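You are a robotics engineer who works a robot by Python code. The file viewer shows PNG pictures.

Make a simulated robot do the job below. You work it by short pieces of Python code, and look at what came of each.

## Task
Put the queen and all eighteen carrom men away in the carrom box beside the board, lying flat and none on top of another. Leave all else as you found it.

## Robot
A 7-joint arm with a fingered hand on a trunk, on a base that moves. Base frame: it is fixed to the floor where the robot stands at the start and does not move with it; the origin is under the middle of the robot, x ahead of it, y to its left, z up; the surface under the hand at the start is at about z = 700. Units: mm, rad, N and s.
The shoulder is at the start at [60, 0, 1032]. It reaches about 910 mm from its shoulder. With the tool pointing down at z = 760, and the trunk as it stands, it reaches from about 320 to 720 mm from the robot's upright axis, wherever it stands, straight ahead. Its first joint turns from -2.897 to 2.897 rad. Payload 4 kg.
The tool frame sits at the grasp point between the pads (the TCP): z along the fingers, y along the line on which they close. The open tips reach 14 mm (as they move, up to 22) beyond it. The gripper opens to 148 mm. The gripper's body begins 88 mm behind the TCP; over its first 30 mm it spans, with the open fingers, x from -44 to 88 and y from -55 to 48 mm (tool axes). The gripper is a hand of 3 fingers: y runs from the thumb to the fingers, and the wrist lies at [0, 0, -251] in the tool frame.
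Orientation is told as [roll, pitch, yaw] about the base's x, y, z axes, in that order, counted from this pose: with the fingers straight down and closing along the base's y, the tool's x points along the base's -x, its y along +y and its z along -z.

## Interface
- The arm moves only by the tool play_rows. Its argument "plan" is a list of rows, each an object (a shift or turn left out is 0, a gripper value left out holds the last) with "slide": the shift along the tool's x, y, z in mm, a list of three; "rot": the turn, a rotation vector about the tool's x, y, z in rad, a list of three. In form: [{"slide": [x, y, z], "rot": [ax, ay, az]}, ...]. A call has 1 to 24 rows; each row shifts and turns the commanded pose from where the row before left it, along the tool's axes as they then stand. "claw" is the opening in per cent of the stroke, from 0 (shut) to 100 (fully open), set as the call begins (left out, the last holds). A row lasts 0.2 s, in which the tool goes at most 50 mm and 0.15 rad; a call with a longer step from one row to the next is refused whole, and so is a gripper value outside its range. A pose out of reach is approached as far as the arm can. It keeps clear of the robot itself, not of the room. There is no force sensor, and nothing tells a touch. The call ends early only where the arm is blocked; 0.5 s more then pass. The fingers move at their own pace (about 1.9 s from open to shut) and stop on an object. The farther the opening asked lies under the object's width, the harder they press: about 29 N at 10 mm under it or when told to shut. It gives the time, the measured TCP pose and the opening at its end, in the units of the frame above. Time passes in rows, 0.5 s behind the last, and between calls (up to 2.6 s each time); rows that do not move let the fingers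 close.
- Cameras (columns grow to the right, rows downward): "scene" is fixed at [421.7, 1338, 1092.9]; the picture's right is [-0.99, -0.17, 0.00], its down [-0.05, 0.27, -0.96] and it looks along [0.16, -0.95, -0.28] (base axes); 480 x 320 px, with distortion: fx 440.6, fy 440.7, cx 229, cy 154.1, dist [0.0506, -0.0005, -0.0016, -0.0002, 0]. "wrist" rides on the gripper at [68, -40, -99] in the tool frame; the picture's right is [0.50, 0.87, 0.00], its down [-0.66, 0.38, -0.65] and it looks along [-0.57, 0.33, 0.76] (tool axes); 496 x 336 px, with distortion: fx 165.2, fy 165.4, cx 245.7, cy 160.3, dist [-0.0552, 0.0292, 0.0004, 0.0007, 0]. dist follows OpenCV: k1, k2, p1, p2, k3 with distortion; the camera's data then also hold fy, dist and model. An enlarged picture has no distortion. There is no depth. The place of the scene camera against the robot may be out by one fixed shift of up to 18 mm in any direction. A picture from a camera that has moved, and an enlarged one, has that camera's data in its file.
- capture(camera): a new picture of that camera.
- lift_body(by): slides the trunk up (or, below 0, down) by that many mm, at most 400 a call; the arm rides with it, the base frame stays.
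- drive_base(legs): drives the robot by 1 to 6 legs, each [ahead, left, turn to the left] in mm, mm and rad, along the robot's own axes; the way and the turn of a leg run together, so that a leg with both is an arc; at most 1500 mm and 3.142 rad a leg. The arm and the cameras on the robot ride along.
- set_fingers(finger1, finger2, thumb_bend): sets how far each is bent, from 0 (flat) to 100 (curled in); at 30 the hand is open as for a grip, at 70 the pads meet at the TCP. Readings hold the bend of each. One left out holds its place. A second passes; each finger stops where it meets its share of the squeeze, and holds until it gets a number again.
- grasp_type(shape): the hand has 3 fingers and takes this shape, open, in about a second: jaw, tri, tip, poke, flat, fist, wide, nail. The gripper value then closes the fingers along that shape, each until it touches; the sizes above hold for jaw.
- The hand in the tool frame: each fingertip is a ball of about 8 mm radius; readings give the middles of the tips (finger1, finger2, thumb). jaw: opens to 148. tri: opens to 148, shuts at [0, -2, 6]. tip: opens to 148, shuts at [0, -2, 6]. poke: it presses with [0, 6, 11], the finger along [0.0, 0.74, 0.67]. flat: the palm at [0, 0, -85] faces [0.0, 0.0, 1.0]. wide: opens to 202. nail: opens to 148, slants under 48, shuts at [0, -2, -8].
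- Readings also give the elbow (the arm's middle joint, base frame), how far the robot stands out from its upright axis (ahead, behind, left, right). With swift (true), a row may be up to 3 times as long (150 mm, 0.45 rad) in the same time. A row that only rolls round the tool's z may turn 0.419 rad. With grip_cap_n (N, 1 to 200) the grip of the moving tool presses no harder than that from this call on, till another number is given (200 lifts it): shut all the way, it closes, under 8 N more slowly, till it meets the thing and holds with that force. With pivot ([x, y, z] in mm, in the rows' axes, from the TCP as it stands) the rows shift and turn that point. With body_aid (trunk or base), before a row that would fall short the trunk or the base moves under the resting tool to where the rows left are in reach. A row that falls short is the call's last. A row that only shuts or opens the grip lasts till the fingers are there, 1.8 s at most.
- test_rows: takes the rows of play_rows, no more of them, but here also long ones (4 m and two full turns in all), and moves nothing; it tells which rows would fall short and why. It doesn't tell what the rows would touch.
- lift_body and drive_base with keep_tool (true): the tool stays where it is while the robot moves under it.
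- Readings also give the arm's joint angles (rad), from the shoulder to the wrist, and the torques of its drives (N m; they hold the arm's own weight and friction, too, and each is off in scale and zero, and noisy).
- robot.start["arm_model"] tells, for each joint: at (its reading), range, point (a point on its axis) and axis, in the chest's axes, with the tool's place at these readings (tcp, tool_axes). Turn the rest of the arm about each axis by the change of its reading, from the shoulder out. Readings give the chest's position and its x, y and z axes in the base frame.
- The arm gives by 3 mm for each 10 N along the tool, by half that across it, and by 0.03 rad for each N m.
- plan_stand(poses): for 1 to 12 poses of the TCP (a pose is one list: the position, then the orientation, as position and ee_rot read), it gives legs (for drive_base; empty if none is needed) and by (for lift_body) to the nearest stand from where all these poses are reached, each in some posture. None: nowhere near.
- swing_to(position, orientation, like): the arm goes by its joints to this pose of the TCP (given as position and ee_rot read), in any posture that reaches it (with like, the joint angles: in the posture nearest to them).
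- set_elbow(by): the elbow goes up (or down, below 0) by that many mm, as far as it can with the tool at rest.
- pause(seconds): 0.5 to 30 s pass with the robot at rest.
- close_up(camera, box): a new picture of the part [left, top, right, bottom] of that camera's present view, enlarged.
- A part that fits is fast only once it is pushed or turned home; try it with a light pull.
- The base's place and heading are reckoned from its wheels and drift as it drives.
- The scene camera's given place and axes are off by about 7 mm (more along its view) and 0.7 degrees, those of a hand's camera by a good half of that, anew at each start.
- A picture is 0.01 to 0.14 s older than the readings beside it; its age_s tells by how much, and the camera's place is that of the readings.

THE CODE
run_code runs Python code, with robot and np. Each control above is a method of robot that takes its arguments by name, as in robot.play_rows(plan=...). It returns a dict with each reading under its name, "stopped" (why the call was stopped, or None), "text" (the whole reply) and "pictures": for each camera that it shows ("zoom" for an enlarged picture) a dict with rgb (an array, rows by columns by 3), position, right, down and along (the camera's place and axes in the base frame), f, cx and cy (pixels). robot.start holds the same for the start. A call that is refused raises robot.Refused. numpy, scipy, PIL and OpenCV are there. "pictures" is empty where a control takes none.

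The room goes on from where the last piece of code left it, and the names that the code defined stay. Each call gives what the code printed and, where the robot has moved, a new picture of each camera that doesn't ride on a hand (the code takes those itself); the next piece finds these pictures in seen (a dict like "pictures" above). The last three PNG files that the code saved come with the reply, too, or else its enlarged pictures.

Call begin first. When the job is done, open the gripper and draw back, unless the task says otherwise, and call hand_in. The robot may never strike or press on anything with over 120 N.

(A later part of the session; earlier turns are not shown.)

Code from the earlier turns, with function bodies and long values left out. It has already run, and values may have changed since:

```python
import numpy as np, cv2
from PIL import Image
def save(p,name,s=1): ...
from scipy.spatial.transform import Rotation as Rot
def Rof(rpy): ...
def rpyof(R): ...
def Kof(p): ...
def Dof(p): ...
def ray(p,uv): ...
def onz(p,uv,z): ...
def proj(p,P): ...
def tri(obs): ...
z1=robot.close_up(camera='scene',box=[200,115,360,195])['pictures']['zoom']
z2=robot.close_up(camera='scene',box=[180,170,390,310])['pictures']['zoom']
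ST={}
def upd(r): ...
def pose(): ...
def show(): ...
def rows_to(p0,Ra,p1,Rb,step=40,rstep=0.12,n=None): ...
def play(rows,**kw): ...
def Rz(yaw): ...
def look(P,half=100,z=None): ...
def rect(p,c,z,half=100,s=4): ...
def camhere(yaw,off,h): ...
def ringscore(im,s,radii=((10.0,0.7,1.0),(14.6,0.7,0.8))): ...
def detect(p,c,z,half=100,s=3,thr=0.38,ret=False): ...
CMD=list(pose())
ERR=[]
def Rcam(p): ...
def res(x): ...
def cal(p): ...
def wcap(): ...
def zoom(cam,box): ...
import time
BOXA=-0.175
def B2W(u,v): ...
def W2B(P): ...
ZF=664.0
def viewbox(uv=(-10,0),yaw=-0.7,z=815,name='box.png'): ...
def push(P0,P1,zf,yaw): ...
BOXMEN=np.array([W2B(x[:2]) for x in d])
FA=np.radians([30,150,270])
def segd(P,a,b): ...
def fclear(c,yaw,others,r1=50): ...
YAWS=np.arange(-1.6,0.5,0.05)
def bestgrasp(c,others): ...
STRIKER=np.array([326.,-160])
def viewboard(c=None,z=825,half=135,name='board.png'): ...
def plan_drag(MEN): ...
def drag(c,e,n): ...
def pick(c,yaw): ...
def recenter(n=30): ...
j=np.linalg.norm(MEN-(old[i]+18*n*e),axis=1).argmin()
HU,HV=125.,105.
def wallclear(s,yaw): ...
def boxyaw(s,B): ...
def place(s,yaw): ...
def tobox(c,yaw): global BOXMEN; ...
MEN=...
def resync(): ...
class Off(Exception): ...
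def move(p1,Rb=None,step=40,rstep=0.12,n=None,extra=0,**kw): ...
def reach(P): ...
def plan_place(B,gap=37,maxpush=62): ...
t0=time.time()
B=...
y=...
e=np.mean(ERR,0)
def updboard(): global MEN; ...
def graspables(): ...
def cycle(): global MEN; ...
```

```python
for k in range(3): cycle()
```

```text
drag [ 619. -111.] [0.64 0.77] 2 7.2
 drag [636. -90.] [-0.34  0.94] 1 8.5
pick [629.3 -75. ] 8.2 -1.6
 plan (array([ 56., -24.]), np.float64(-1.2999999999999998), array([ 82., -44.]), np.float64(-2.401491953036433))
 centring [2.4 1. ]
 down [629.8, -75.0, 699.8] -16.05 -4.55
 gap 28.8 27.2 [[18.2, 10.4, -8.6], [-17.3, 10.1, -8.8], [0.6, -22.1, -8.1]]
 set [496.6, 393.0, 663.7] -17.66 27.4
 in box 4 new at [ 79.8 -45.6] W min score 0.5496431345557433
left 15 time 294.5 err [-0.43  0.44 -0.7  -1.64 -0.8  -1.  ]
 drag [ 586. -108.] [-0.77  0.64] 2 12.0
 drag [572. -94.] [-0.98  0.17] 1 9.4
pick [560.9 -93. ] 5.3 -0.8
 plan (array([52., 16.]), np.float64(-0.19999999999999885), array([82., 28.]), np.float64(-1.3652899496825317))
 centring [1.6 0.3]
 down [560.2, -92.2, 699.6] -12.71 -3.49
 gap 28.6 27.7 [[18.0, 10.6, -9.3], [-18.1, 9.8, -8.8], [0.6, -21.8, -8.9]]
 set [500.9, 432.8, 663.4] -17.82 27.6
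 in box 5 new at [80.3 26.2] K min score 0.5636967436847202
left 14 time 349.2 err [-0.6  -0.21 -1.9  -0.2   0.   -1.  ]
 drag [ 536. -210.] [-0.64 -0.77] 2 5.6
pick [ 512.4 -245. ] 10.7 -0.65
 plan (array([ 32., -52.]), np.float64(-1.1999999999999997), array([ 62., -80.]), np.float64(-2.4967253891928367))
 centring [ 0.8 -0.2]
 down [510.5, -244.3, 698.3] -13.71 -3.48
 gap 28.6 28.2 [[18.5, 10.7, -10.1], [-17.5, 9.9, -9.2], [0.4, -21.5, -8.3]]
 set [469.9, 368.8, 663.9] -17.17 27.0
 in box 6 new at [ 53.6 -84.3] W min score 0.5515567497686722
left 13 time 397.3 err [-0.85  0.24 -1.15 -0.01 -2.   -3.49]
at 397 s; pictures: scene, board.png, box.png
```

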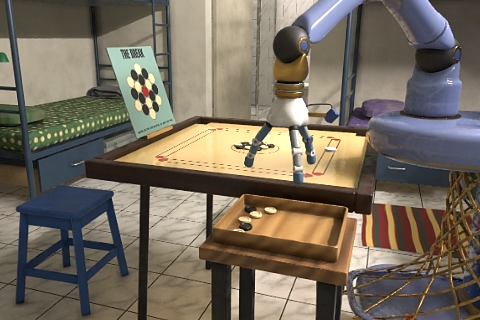

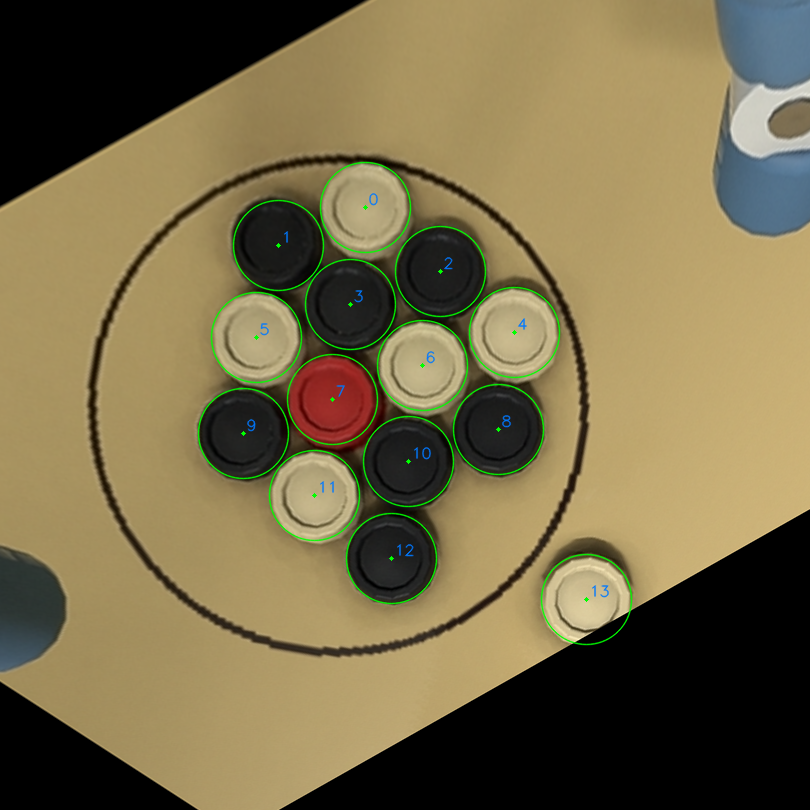

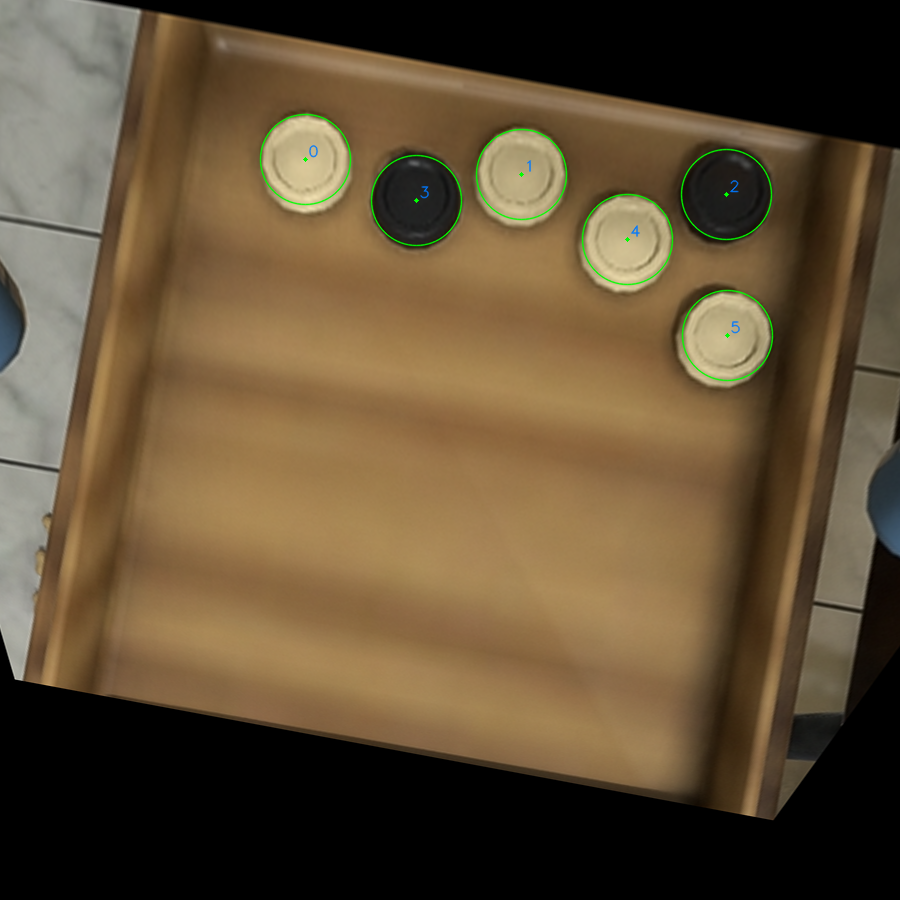

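```python
FREE=[]
_mv=move
def move(p1,*a,**k):
    r=_mv(p1,*a,**k)
    if p1[2]>730: FREE.append(ERR[-1])
    return r
def trim(g=0.6):
    e=np.mean(FREE,0)*g;print(' trim',e,len(FREE));CMD[0]=CMD[0]+e[:3];CMD[1]=Rot.from_rotvec(e[3:]/1000).as_matrix()@CMD[1];FREE.clear()
CMD[0]=CMD[0]+[-0.5,0.2,-0.9]
_vb=viewboard
def viewboard(c=None,z=835,half=135,name='board.png'):
    if c is None: c=(MEN.max(0)+MEN.min(0))/2-np.array([14,8])
    return _vb(c,z,half,name)
for k in range(4): cycle();trim()
```

```text
drag [ 526. -180.] [-0.94  0.34] 2 12.0
pick [ 491.3 -168.3] 12.0 -1.35
 plan (array([20., 48.]), np.float64(-0.09999999999999876), array([52., 78.]), np.float64(-0.9926450458327023))
 centring [3.5 0.6]
 down [489.2, -168.2, 699.5] -14.41 -3.76
 gap 28.6 27.2 [[19.1, 9.7, -8.6], [-19.5, 9.2, -8.8], [0.3, -20.0, -9.0]]
 set [475.1, 470.7, 664.4] -21.07 27.0
 in box 7 new at [46.2 76.4] K min score 0.5296698289814331
left 12 time 444.3 err [-1.    0.1   0.   -0.85 -1.68 -2.01]
 trim [-0.84 -0.03 -0.07 -0.11 -1.08 -0.46] 11
 drag [ 547. -154.] [-1.  0.] 2 5.2
pick [ 509.7 -157.9] 4.8 0.45
 plan (array([ 28., -16.]), np.float64(0.4000000000000017), array([ 58., -16.]), np.float64(-1.7457963267948966))
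 centring [1.6 3.3]
 down [508.5, -157.5, 698.7] -14.59 -3.25
 gap 28.6 27.3 [[18.9, 9.1, -8.8], [-18.0, 10.3, -8.1], [0.4, -21.6, -9.0]]
 set [470.1, 405.1, 664.1] -19.29 27.8
 in box 8 new at [ 57.4 -21.1] W min score 0.5415565280441059
left 11 time 490.5 err [-0.44 -0.02 -0.7  -0.92  0.23  0.65]
 trim [-0.13 -0.47 -0.34 -1.09  0.3   0.36] 12
 drag [ 567. -131.] [-0.98  0.17] 2 9.6
pick [ 532.4 -128.8] 6.5 -0.15
 plan (array([24., 28.]), np.float64(-0.19999999999999885), array([48., 40.]), np.float64(-1.2821487177940905))
 centring [ 2.4 -0.6]
 down [531.2, -126.7, 699.4] -14.39 -3.42
 gap 28.8 27.3 [[19.4, 11.0, -9.3], [-17.8, 10.2, -7.5], [-0.1, -21.7, -8.4]]
 set [475.0, 450.5, 665.0] -20.55 27.9
 in box 9 new at [45.8 36.2] K min score 0.5277134085725342
left 10 time 536.1 err [-0.39  1.11 -0.85 -0.81 -0.93  2.  ]
 trim [-0.16  1.01 -0.56 -0.05 -0.59  1.34] 12
 drag [ 598. -137.] [-0.34  0.94] 2 5.8
pick [ 587.6 -101.5] 4.1 -0.7
 plan (array([ 12., -36.]), np.float64(-1.0999999999999996), array([ 34., -52.]), np.float64(-2.3745926132103294))
 centring [ 2.4 -0.9]
 down [587.3, -100.4, 700.1] -16.08 -4.35
 gap 28.9 27.9 [[17.9, 10.2, -8.4], [-18.3, 10.0, -9.8], [-0.5, -22.2, -9.7]]
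 set [451.4, 389.3, 665.9] -19.49 27.4
 in box 10 new at [ 30.5 -50.7] W min score 0.5312990367309038
left 9 time 581.4 err [-0.98  1.03 -0.4   0.68 -0.67  0.  ]
 trim [-1.21  0.39 -0.37  0.19 -0.4  -0.74] 12
at 581 s; pictures: scene, board.png, box.png
```

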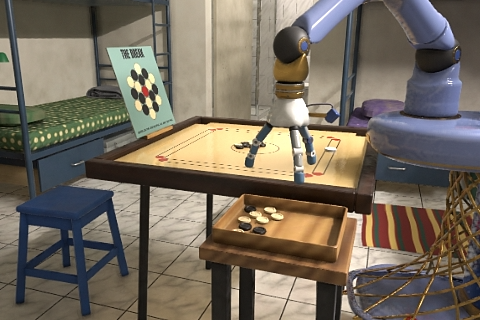

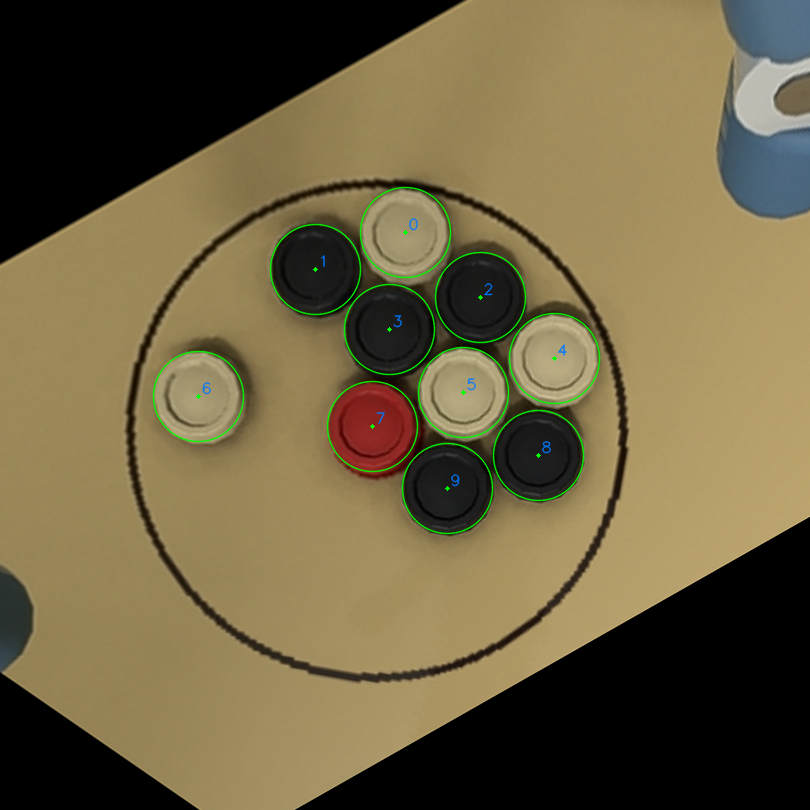

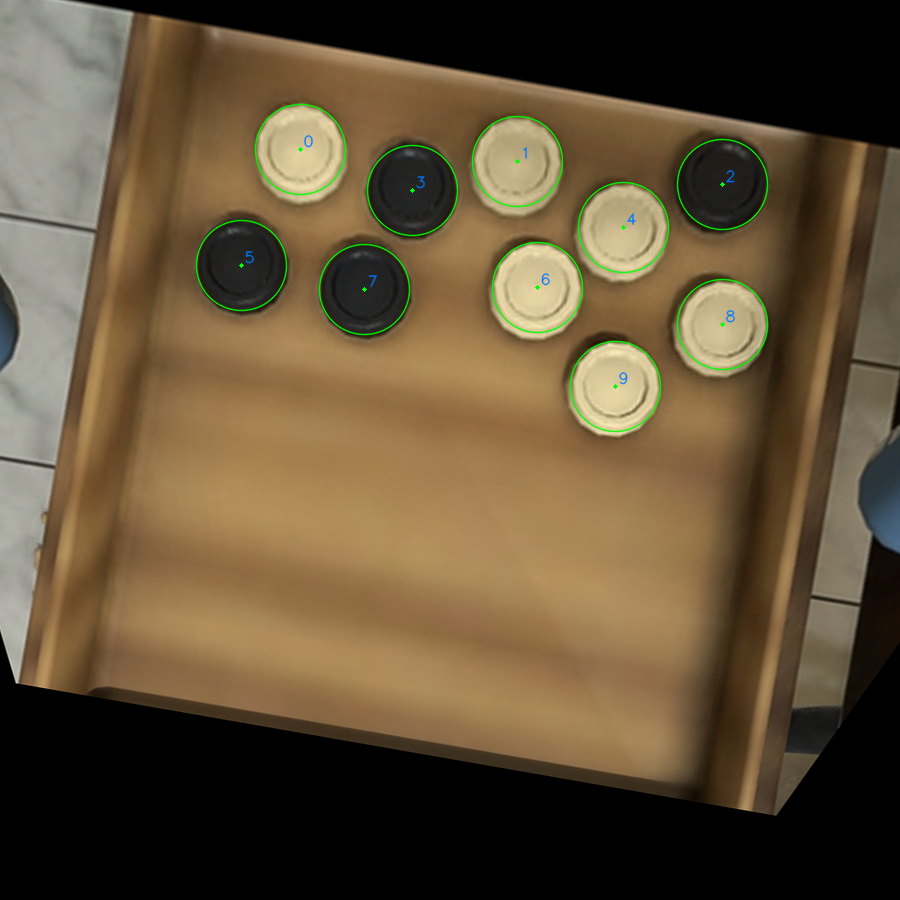

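```python
for k in range(4): cycle();trim()
```

```text
drag [ 630. -141.] [-0.34  0.94] 2 9.5
pick [ 618.6 -111.2] 7.1 -1.2
 plan (array([16.,  4.]), np.float64(-0.5999999999999992), array([28.,  4.]), np.float64(-1.7457963267948966))
 centring [0.5 0.6]
 down [620.2, -110.2, 699.7] -16.95 -5.07
 gap 28.3 28.2 [[18.1, 10.6, -9.6], [-18.5, 9.4, -9.1], [-0.1, -22.0, -9.5]]
 set [463.3, 426.8, 663.7] -17.59 26.7
 in box 11 new at [26.5  1. ] K min score 0.5390513304554085
left 8 time 625.0 err [ 0.22  0.98 -0.35  0.   -1.43  1.  ]
 trim [ 0.1   0.35 -0.4   0.08 -0.9   0.96] 11
 drag [ 642. -172.] [0.98 0.17] 1 6.1
pick [ 660.1 -168.6] 5.4 -0.2
 plan (array([-16.,  44.]), np.float64(1.3322676295501878e-15), array([16., 58.]), np.float64(-1.3333858851975093))
 centring [0.3 0.2]
 down [660.2, -168.0, 700.6] -20.5 -5.86
 gap 27.9 27.3 [[19.1, 9.8, -8.2], [-18.5, 9.9, -7.8], [0.1, -20.8, -8.2]]
 set [439.3, 473.0, 663.8] -18.71 26.7
 in box 12 new at [17.1 56. ] W min score 0.5211124776986321
left 7 time 665.7 err [-0.06  0.56 -0.7   0.42  0.   -0.  ]
 trim [-0.13  0.54 -0.1   0.01 -0.64 -1.48] 12
 drag [ 579. -160.] [-0.34  0.94] 2 5.8
pick [ 565.7 -129.4] 2.7 -0.7
 plan (array([-24., -48.]), np.float64(-1.2999999999999998), array([  6., -80.]), np.float64(-2.563441372627599))
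 centring [3. 0.]
 down [566.1, -130.5, 698.8] -16.92 -4.14
 gap 28.7 28.6 [[17.8, 11.0, -9.8], [-18.1, 10.7, -9.5], [0.2, -22.1, -9.3]]
 set [414.6, 382.8, 664.0] -16.57 27.8
 in box 13 new at [  1.9 -79.1] Q min score 0.5136007626797987
left 6 time 712.3 err [ 0.17  0.47 -0.35 -1.12 -1.48 -1.  ]
 trim [-0.02  0.35 -0.06 -0.67 -0.93 -0.35] 12
 drag [ 556. -185.] [-0.94  0.34] 2 12.0
 drag [ 543. -181.] [-0.94  0.34] 1 12.0
pick [ 527.5 -175.6] 12.0 -0.1
 plan (array([-24., -20.]), np.float64(-0.7999999999999994), array([  0., -28.]), np.float64(-2.0675468811915385))
 centring [1.5 1.6]
 down [525.4, -176.1, 699.4] -14.28 -3.12
 gap 29.4 27.9 [[17.9, 9.6, -9.3], [-19.8, 9.6, -9.0], [0.2, -21.1, -8.9]]
 set [419.7, 410.8, 665.1] -17.34 27.6
 in box 14 new at [ -5.  -26.9] K min score 0.5412478983376934
left 5 time 767.8 err [-0.24  0.24 -1.7  -1.18  0.   -1.5 ]
 trim [-0.1   0.09 -1.36 -0.57  0.06 -0.6 ] 17
at 768 s; pictures: scene, board.png, box.png
```

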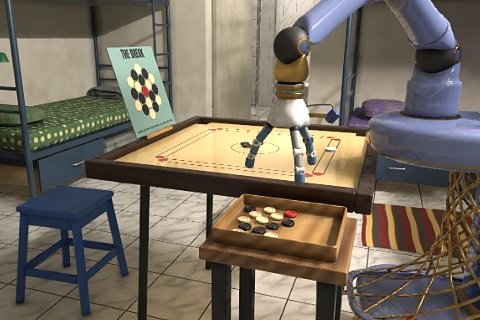

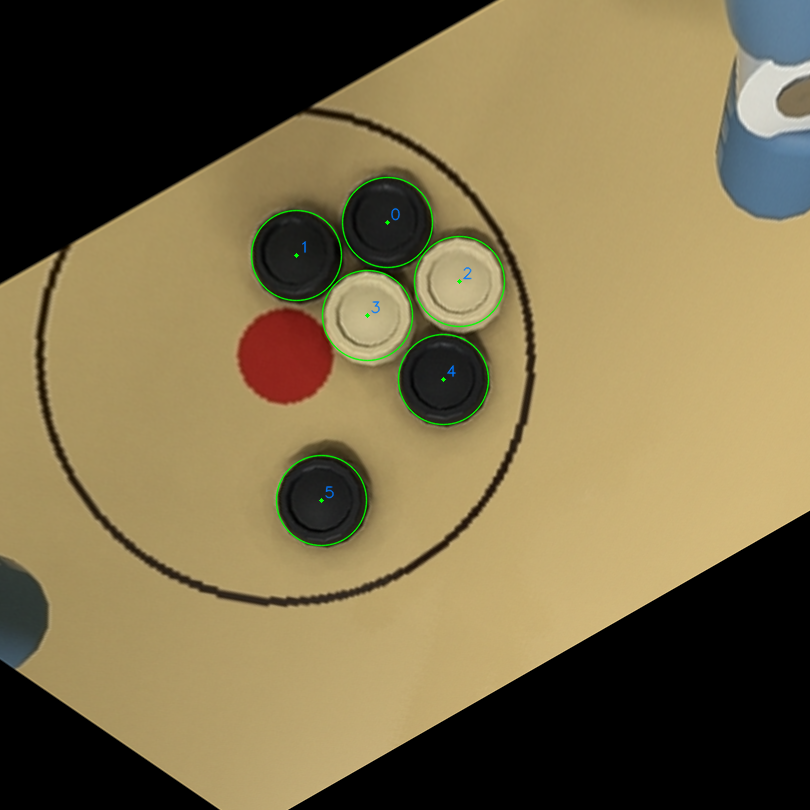

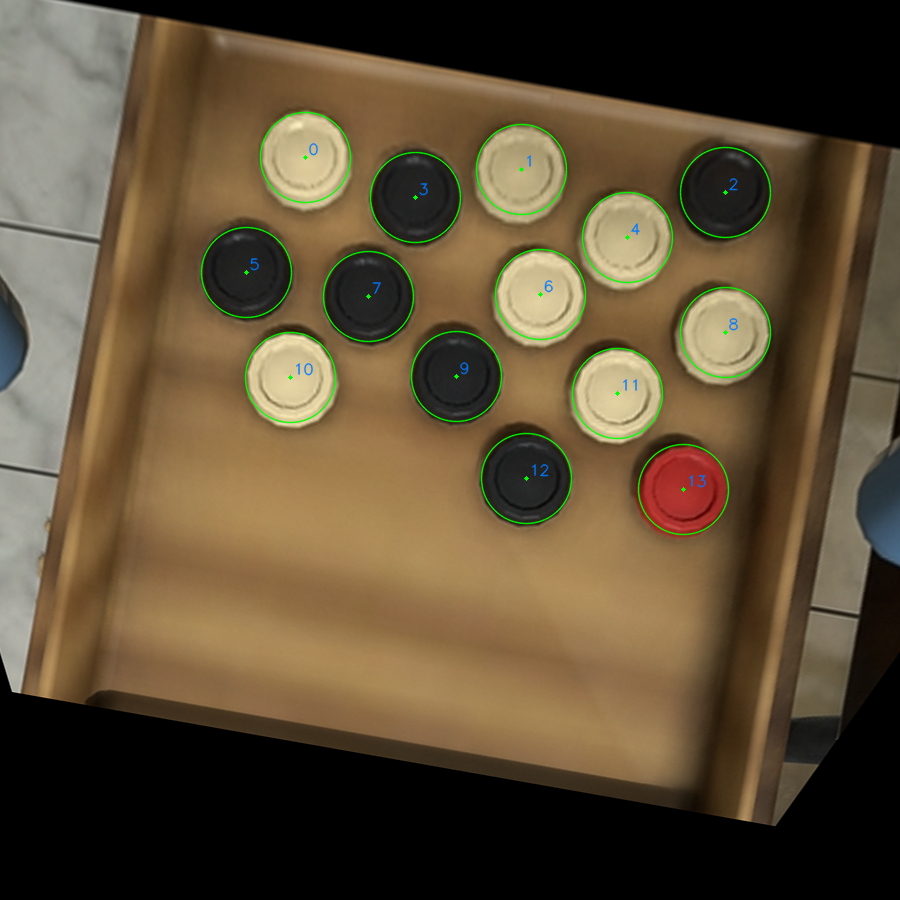

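```python
for k in range(3): cycle();trim()
```

```text
drag [ 568. -216.] [-0.98 -0.17] 1 6.0
pick [ 549.  -221.5] 7.4 -1.25
 plan (array([-28.,  24.]), np.float64(-0.5999999999999992), array([-6., 24.]), np.float64(-1.7457963267948966))
 centring [1.1 0.5]
 down [549.6, -221.6, 699.4] -15.31 -4.14
 gap 29.2 27.5 [[17.7, 10.6, -8.1], [-18.6, 10.4, -8.8], [0.1, -22.0, -8.2]]
 set [424.1, 456.1, 665.2] -18.38 27.7
 in box 15 new at [-9.4 24.9] K min score 0.5510798686029739
left 4 time 808.8 err [-0.26  0.46 -1.65  0.08  1.07  1.  ]
 trim [-0.02  0.3  -0.91 -0.57  0.16  0.29] 11
 drag [ 600. -221.] [-0. -1.] 1 5.3
pick [ 601.2 -246.1] 10.2 -0.1
 plan (array([-44.,  48.]), np.float64(-0.09999999999999876), array([-14.,  80.]), np.float64(-0.9281512809621943))
 centring [ 0.  -1.2]
 down [599.9, -246.2, 699.6] -19.12 -4.62
 gap 27.7 27.5 [[17.5, 9.9, -8.1], [-17.7, 11.0, -9.0], [0.0, -22.4, -8.7]]
 set [412.9, 480.3, 663.9] -18.28 27.4
 in box 16 new at [-14.1  73.7] W min score 0.5547236953361464
left 3 time 849.8 err [ 0.12 -0.33 -0.95 -1.07 -0.58 -1.  ]
 trim [ 0.03 -0.39 -0.26 -1.27 -0.15 -0.21] 12
 drag [ 621. -198.] [ 0.87 -0.5 ] 1 5.6
pick [ 639.6 -206.9] 7.6 -1.2
 plan (array([-52., -36.]), np.float64(-1.0999999999999996), array([-28., -56.]), np.float64(-2.4405346029915997))
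 centring [-2.8  2.3]
 down [640.1, -207.8, 700.4] -17.44 -5.14
 gap 28.9 27.5 [[17.8, 10.4, -8.3], [-18.1, 10.3, -7.9], [-0.2, -22.2, -8.7]]
 set [389.3, 397.3, 664.1] -16.56 27.4
 in box 17 new at [-33.9 -57.8] K min score 0.5585939825387032
left 2 time 893.4 err [ 0.02 -0.36 -0.8  -2.09 -0.5  -1.  ]
 trim [-0.33 -0.05 -0.32 -1.02 -0.44 -0.4 ] 11
at 893 s; pictures: scene, board.png, box.png
```

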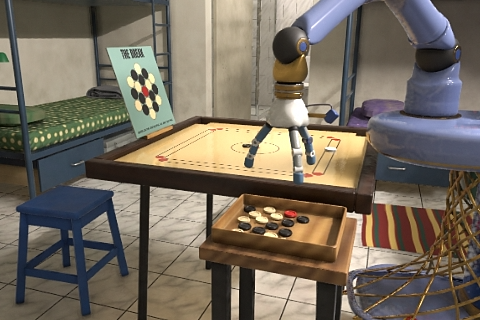

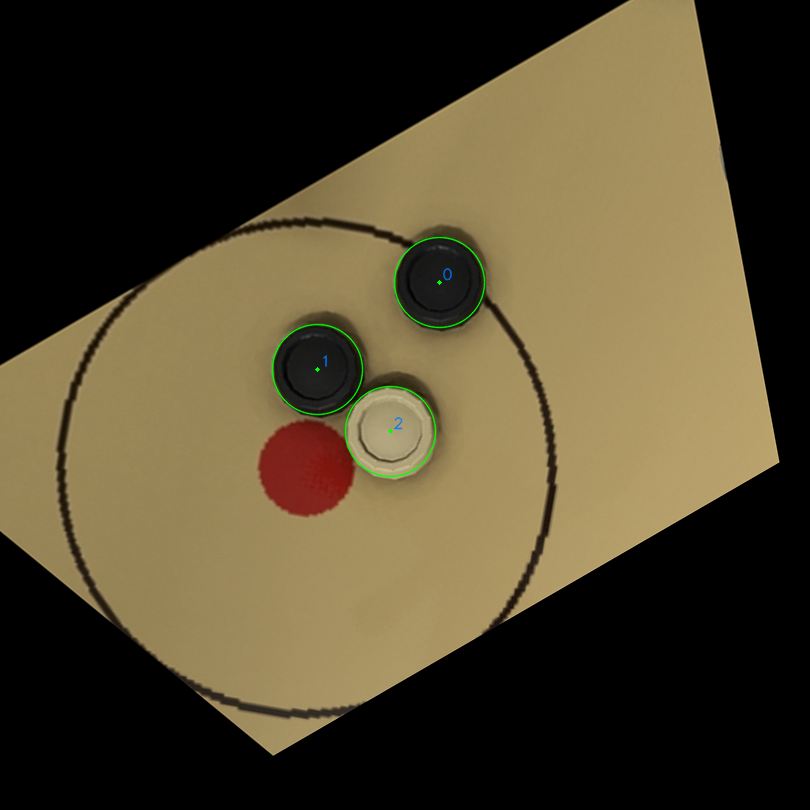

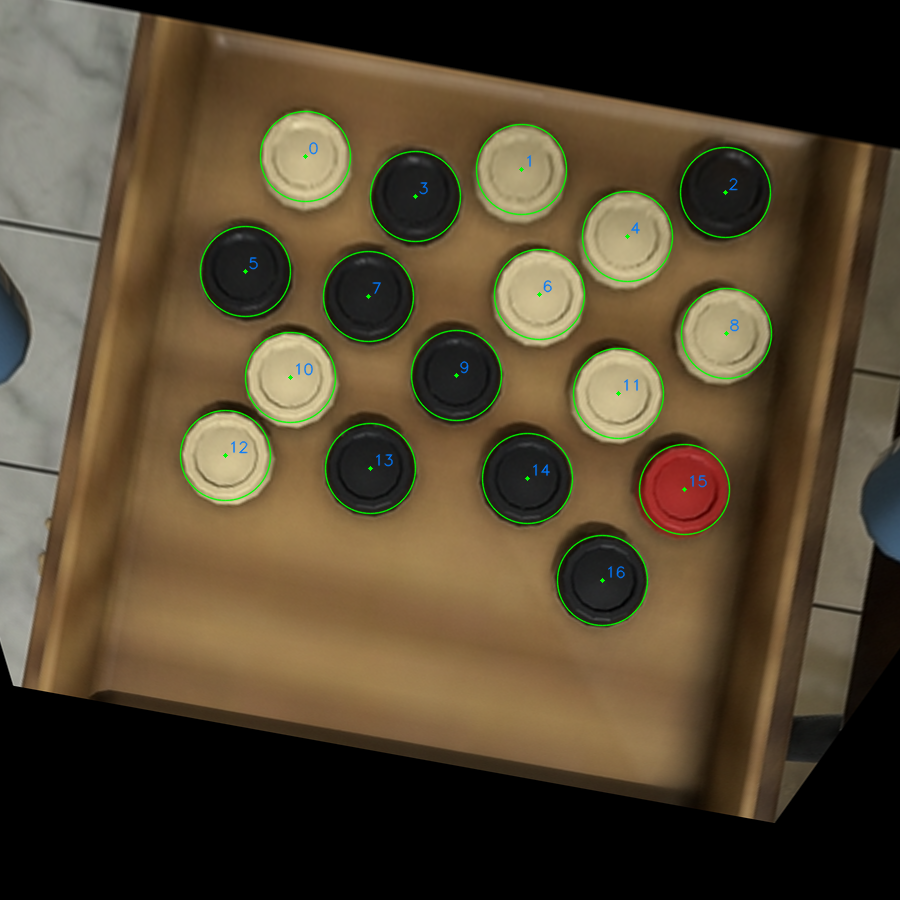

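```python
for k in range(2): cycle();trim()
```

```text
drag [ 590. -190.] [-0.94  0.34] 1 10.1
pick [ 609.5 -165.3] 8.7 0.0
 plan (array([-60.,  12.]), np.float64(-0.9999999999999996), array([-36.,  -6.]), np.float64(-2.3892974355881806))
 centring [ 0.4 -1.4]
 down [611.2, -164.5, 700.0] -17.04 -4.14
 gap 28.5 27.0 [[17.8, 10.5, -7.7], [-18.3, 9.3, -8.0], [0.2, -22.3, -8.4]]
 set [390.5, 449.5, 663.5] -17.57 26.8
 in box 18 new at [-40.5  -7.4] K min score 0.5335676519039749
left 1 time 936.2 err [ 0.34  0.38 -0.85 -2.09  1.   -0.35]
 trim [ 0.39  0.09 -0.73 -1.12  1.32  0.74] 12
pick [ 575.6 -186.7] 12 -0.5
 plan None
 centring [-1.   1.2]
 down [577.9, -187.2, 700.3] -14.69 -3.96
 gap 28.5 27.8 [[17.8, 9.5, -9.0], [-17.8, 9.5, -9.0], [0.0, -21.8, -8.9]]
Traceback (most recent call last):
  File "code34", line 2, in <module>
    for k in range(2): cycle();trim()
                       ~~~~~^^
  File "code29", line 27, in cycle
    if not tobox(MEN[i],y): raise Off('tobox failed')
           ~~~~~^^^^^^^^^^
  File "code27", line 47, in tobox
    s,y,t,py=pl
    ^^^^^^^^
TypeError: cannot unpack non-iterable NoneType object
at 948 s; pictures: scene, box.png, board.png
```

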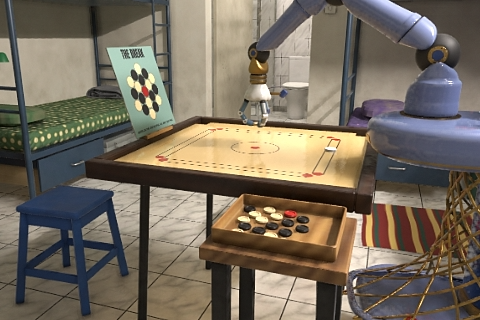

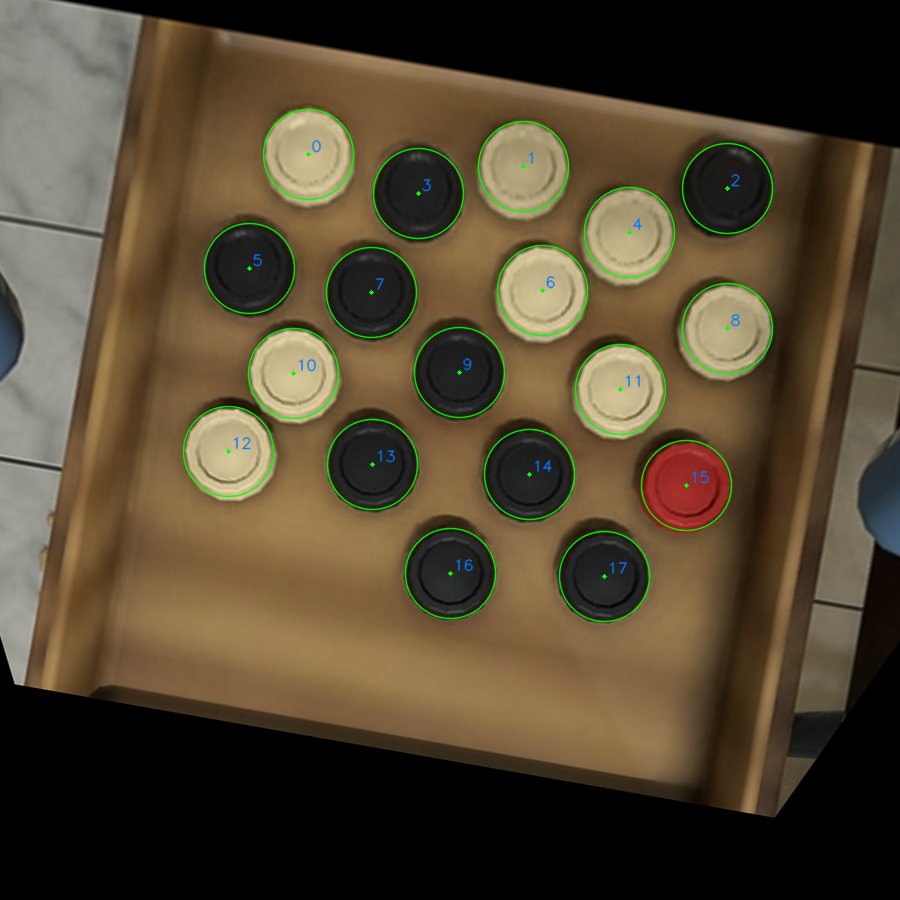

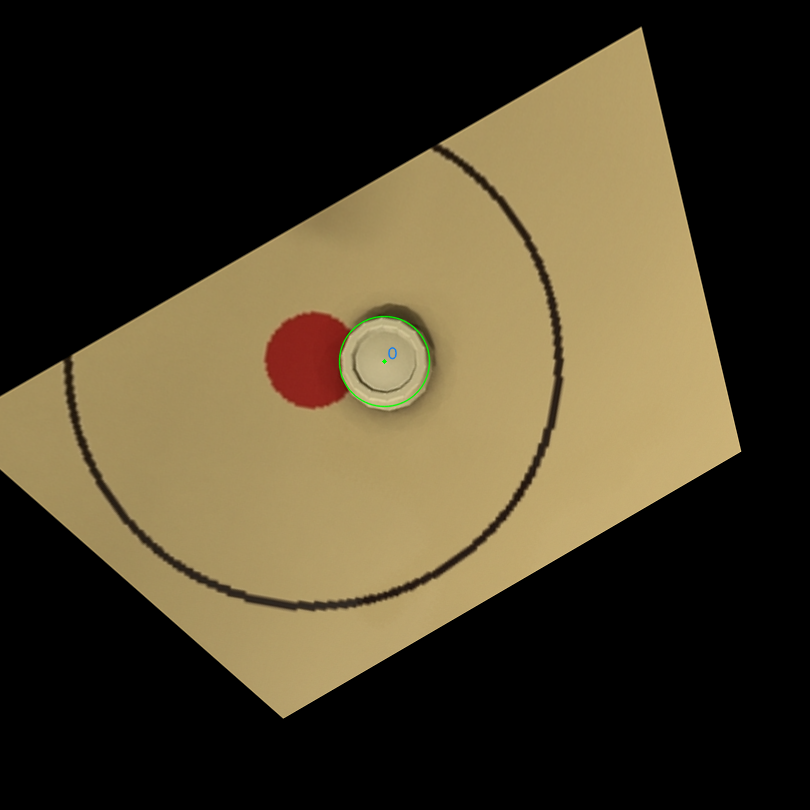

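```python
res_=[]
for u in np.arange(-80,-30,1.5):
  for v in np.arange(0,62,1.5):
    s=np.array([u,v]);dm=np.linalg.norm(BOXMEN-s,axis=1).min()-31.5
    if dm<3: continue
    for y in np.arange(-1.6,0.5,0.04):
        wc=wallclear(s,y)
        if wc<0: continue
        fc=fclear(s,y-BOXA,BOXMEN,46);res_.append((min(wc-1,fc+1,dm),u,v,y,wc,fc,dm))
res_.sort(reverse=True);print(np.array(res_[:6]));print(BOXMEN[[12,13,16]])
```

```text
[[  1.59 -68.    39.    -0.52   2.63   0.59  22.42]
 [  1.29 -66.5   37.5   -0.48   2.34   0.29  20.36]
 [  1.05 -65.    36.    -0.44   2.15   0.05  18.32]
 [  0.97 -68.    40.5   -0.52   2.63  -0.03  23.71]
 [  0.95 -72.5   39.    -0.6    1.95   0.07  24.85]
 [  0.92 -68.    40.5   -0.56   1.92   0.16  23.71]]
[[-13.3   72.55]
 [ -9.2   24.64]
 [-40.49  -7.37]]
at 948 s; pictures: none, as the robot has not moved
```

```python
c=CMD[0][:2].copy()
move([*c,715],step=20);move([*c,699.8],step=5);move([*c,699.8],claw=26,extra=3);move([*c,716],step=8);move([*c,790],step=25)
MEN=np.array([c])
d,p=viewbox((-15,0));BOXMEN=np.array([W2B(x[:2]) for x in d]);print(len(BOXMEN))
i16=np.linalg.norm(BOXMEN-[-40.5,-7.4],axis=1).argmin();i13=np.linalg.norm(BOXMEN-[-9.2,24.6],axis=1).argmin()
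push(B2W(*BOXMEN[i13]),B2W(*(BOXMEN[i13]+[10,0])),ZF,BOXA-np.pi/2)
push(B2W(*BOXMEN[i16]),B2W(*(BOXMEN[i16]+[-1,-17])),ZF,BOXA-np.pi+0.5)
d,p=viewbox((-15,0));BOXMEN=np.array([W2B(x[:2]) for x in d]);print(len(BOXMEN))
def finesearch():
    res_=[]
    for u in np.arange(-80,-30,2):
      for v in np.arange(0,62,2):
        s=np.array([u,v]);dm=np.linalg.norm(BOXMEN-s,axis=1).min()-31.5
        if dm<3: continue
        for y in np.arange(-1.6,0.5,0.04):
            wc=wallclear(s,y)
            if wc<0: continue
            fc=fclear(s,y-BOXA,BOXMEN,46);res_.append((min(wc-1,fc+1,dm),u,v,y,wc,fc,dm))
    res_.sort(reverse=True);return np.array(res_[:4])
FS=finesearch();print(FS)
```

```text
18
18
[[  5.19 -72.     6.    -0.72   6.45   4.19  12.98]
 [  4.5  -72.     6.    -0.68   6.6    3.5   12.98]
 [  4.48 -72.     4.    -0.68   6.6    3.48  11.63]
 [  4.4  -72.     8.    -0.72   6.45   3.4   14.38]]
at 976 s; pictures: scene, box.png
```

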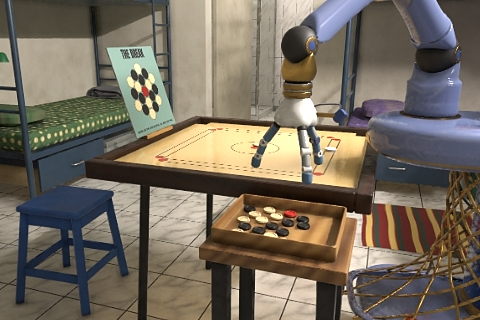

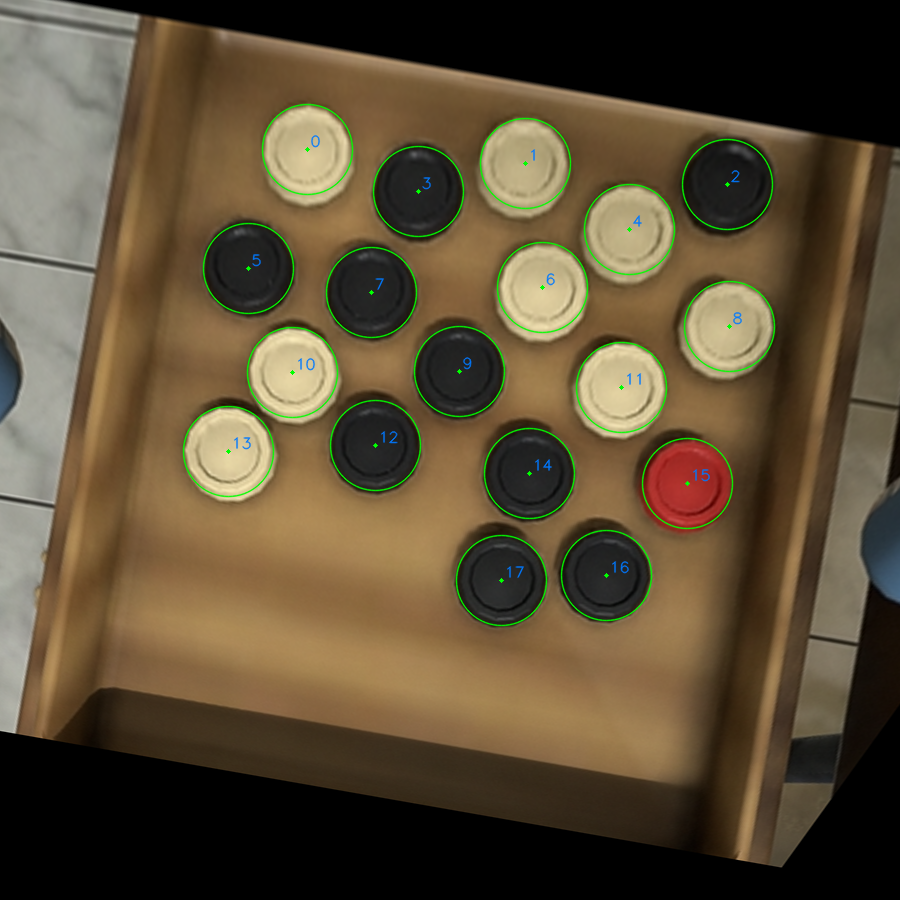

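```python
trim();updboard();print(MEN)
if pick(MEN[0],-0.5):
    place(FS[0,1:3],FS[0,3])
d,p=viewbox((-15,0));BOXMEN=np.array([W2B(x[:2]) for x in d])
D=np.linalg.norm(BOXMEN[:,None]-BOXMEN[None],axis=2)+999*np.eye(len(BOXMEN))
print(len(d),{k:sum(x[3]==k for x in d) for k in 'WKQ'},'min spacing',D.min(),'extent',abs(BOXMEN).max(0))
save(p,'w.png',2)
```

```text
trim [ 0.18 -0.33 -0.28  1.08  0.68  2.02] 10
[[ 576.74 -187.25]]
 centring [0.1 0.4]
 down [575.9, -186.6, 701.1] -17.65 -5.33
 gap 27.9 27.1 [[18.1, 10.2, -8.6], [-17.7, 10.1, -9.0], [0.3, -22.3, -9.1]]
 set [376.5, 444.0, 665.2] -19.14 26.8
19 {'W': 9, 'K': 9, 'Q': 1} min spacing 34.129111308809755 extent [103.7   85.43]
at 999 s; pictures: scene, board.png, box.png, w.png
```

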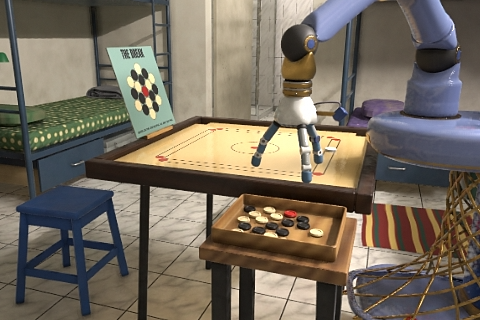

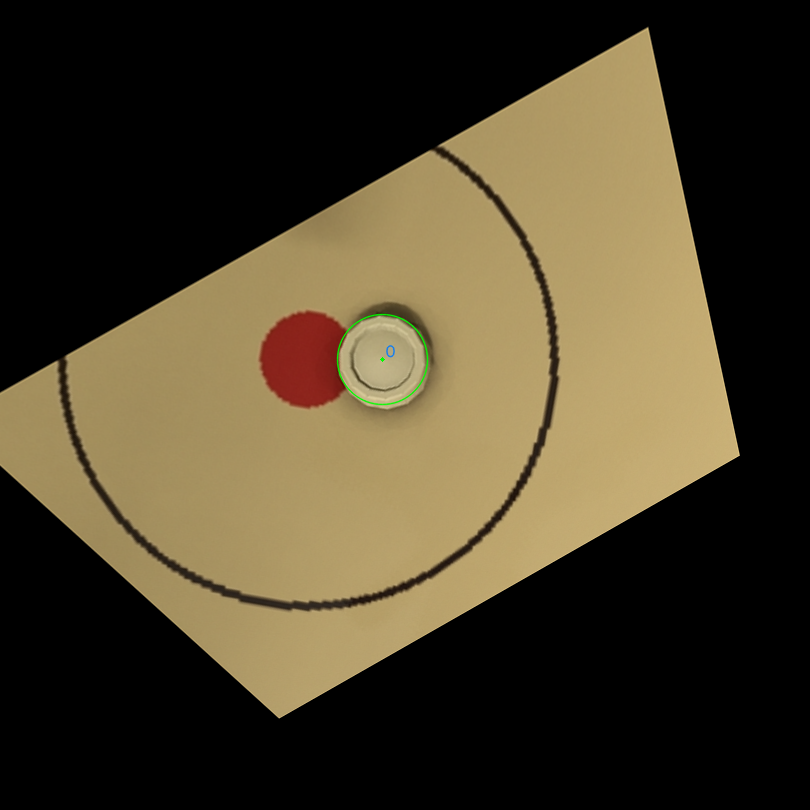

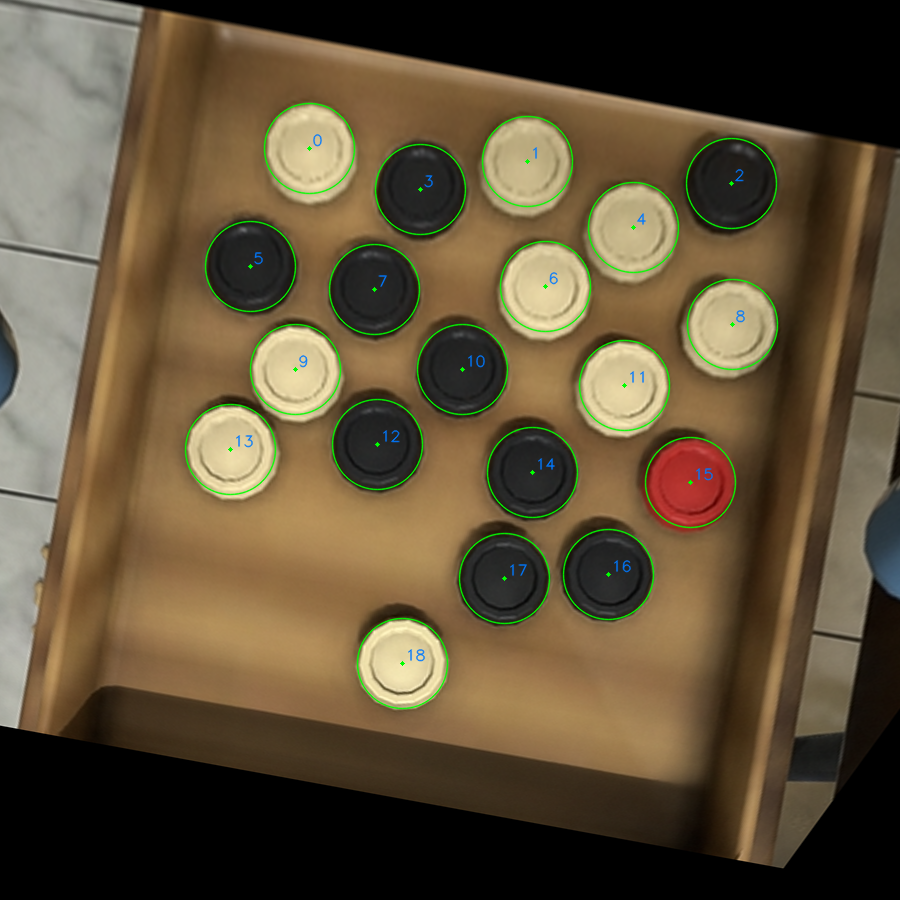

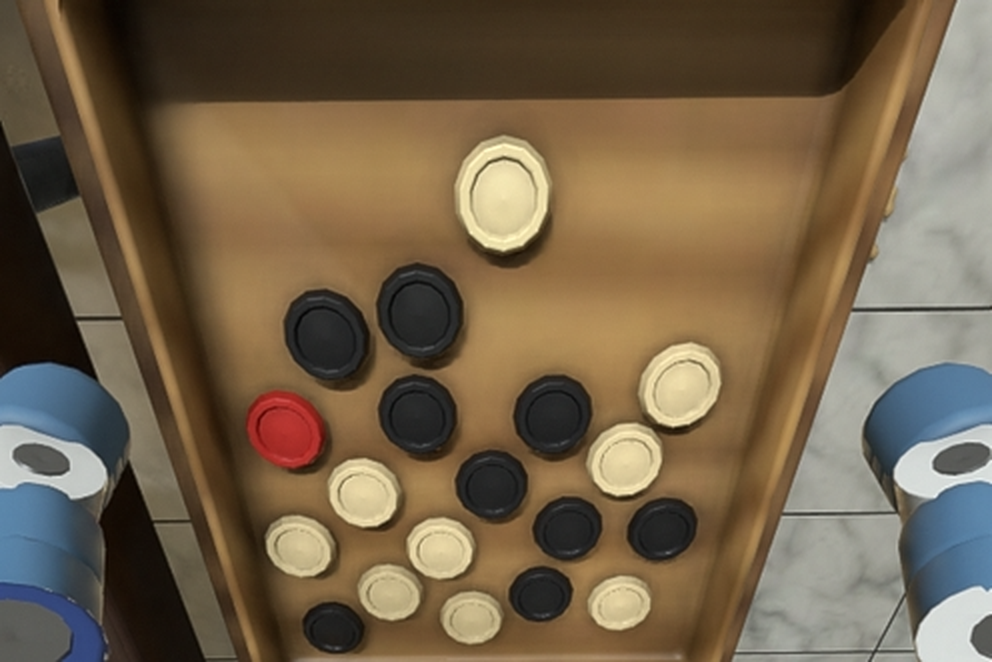

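```python
move([CMD[0][0],CMD[0][1],890],step=30)
upd(robot.grasp_type(shape='jaw'))
move([500,100,890],Rz(-0.3));move([420,-200,890],Rz(0));show()
robot.pause(seconds=2)
save(zoom('scene',[205,185,355,265]),'z.png',2)
z1b=zoom('scene',[200,115,360,195]);z2b=zoom('scene',[180,170,390,310])
Image.fromarray(np.vstack([np.hstack([z1['rgb'],z1b['rgb']]),np.hstack([z2['rgb'],z2b['rgb']])])).save('cmp.png')
save(wcap(),'w.png',2)
```

```text
t 1005.4 pos [418.9, -199.6, 890.2] rot [0.002, -0.004, 0.001] gap 147.7 tips [[70.4, 40.8, 5.8], [-70.8, 41.0, 6.6], [0.5, -82.0, 5.8]] bend [30.0, 30.0, 30.0]
at 1007 s; pictures: scene, z.png, cmp.png, w.png
```

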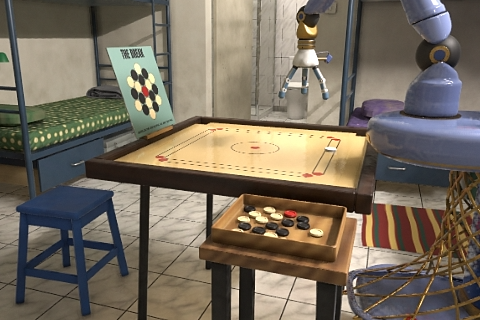

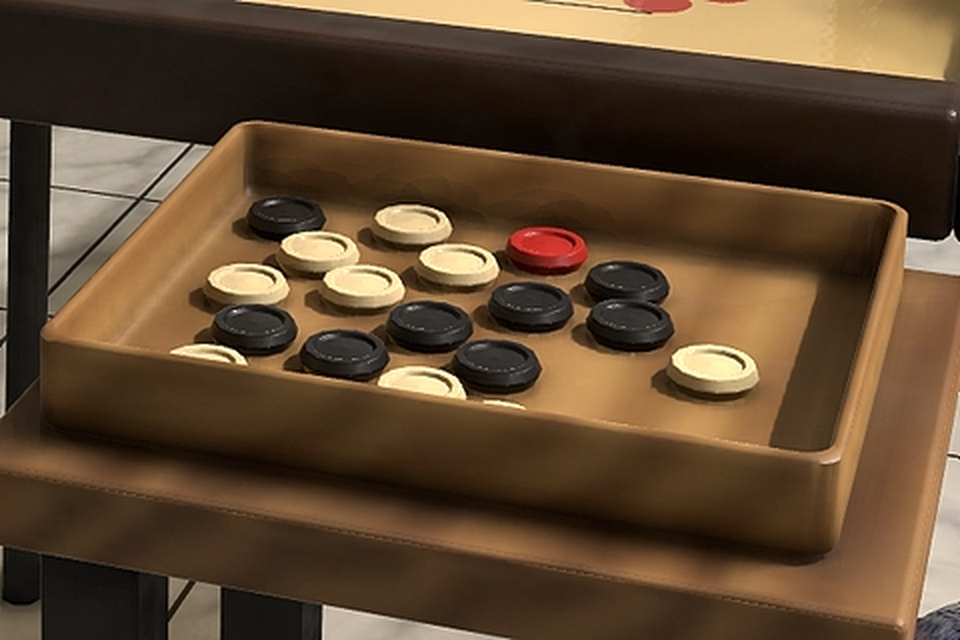

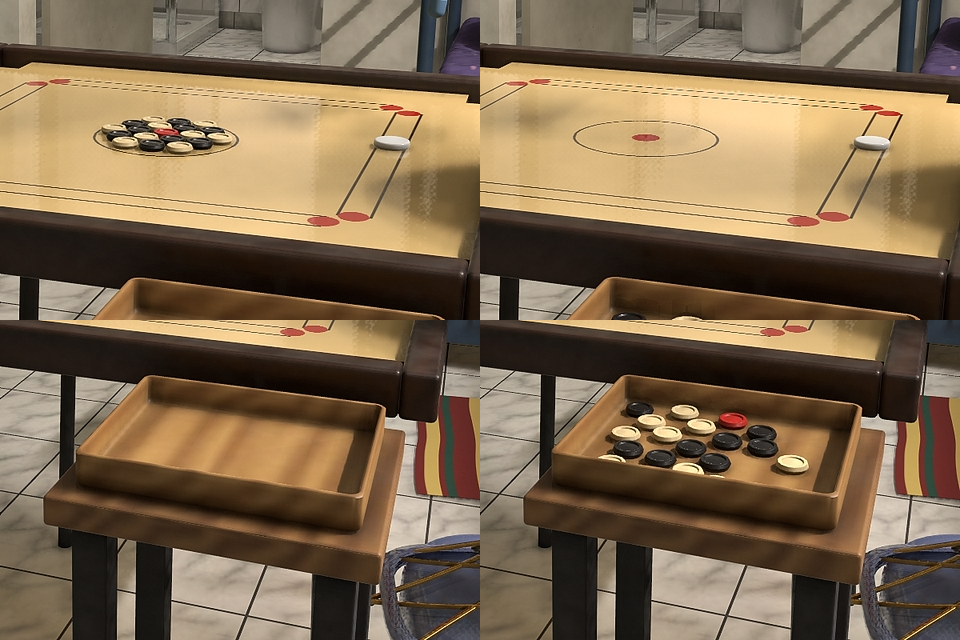

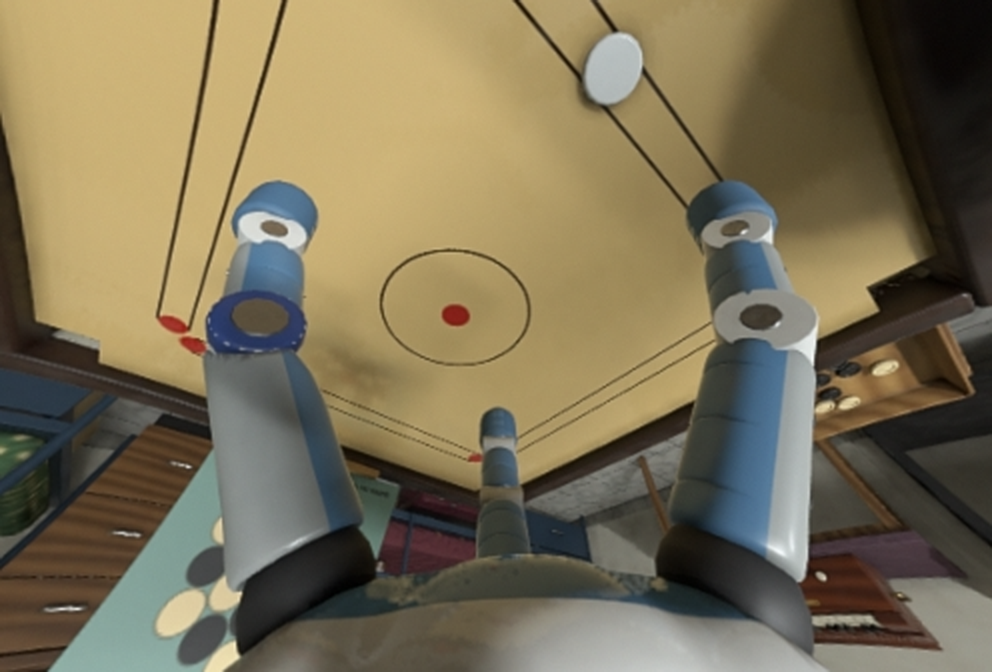

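Request:
hand_in()

```text
Handed in.
```

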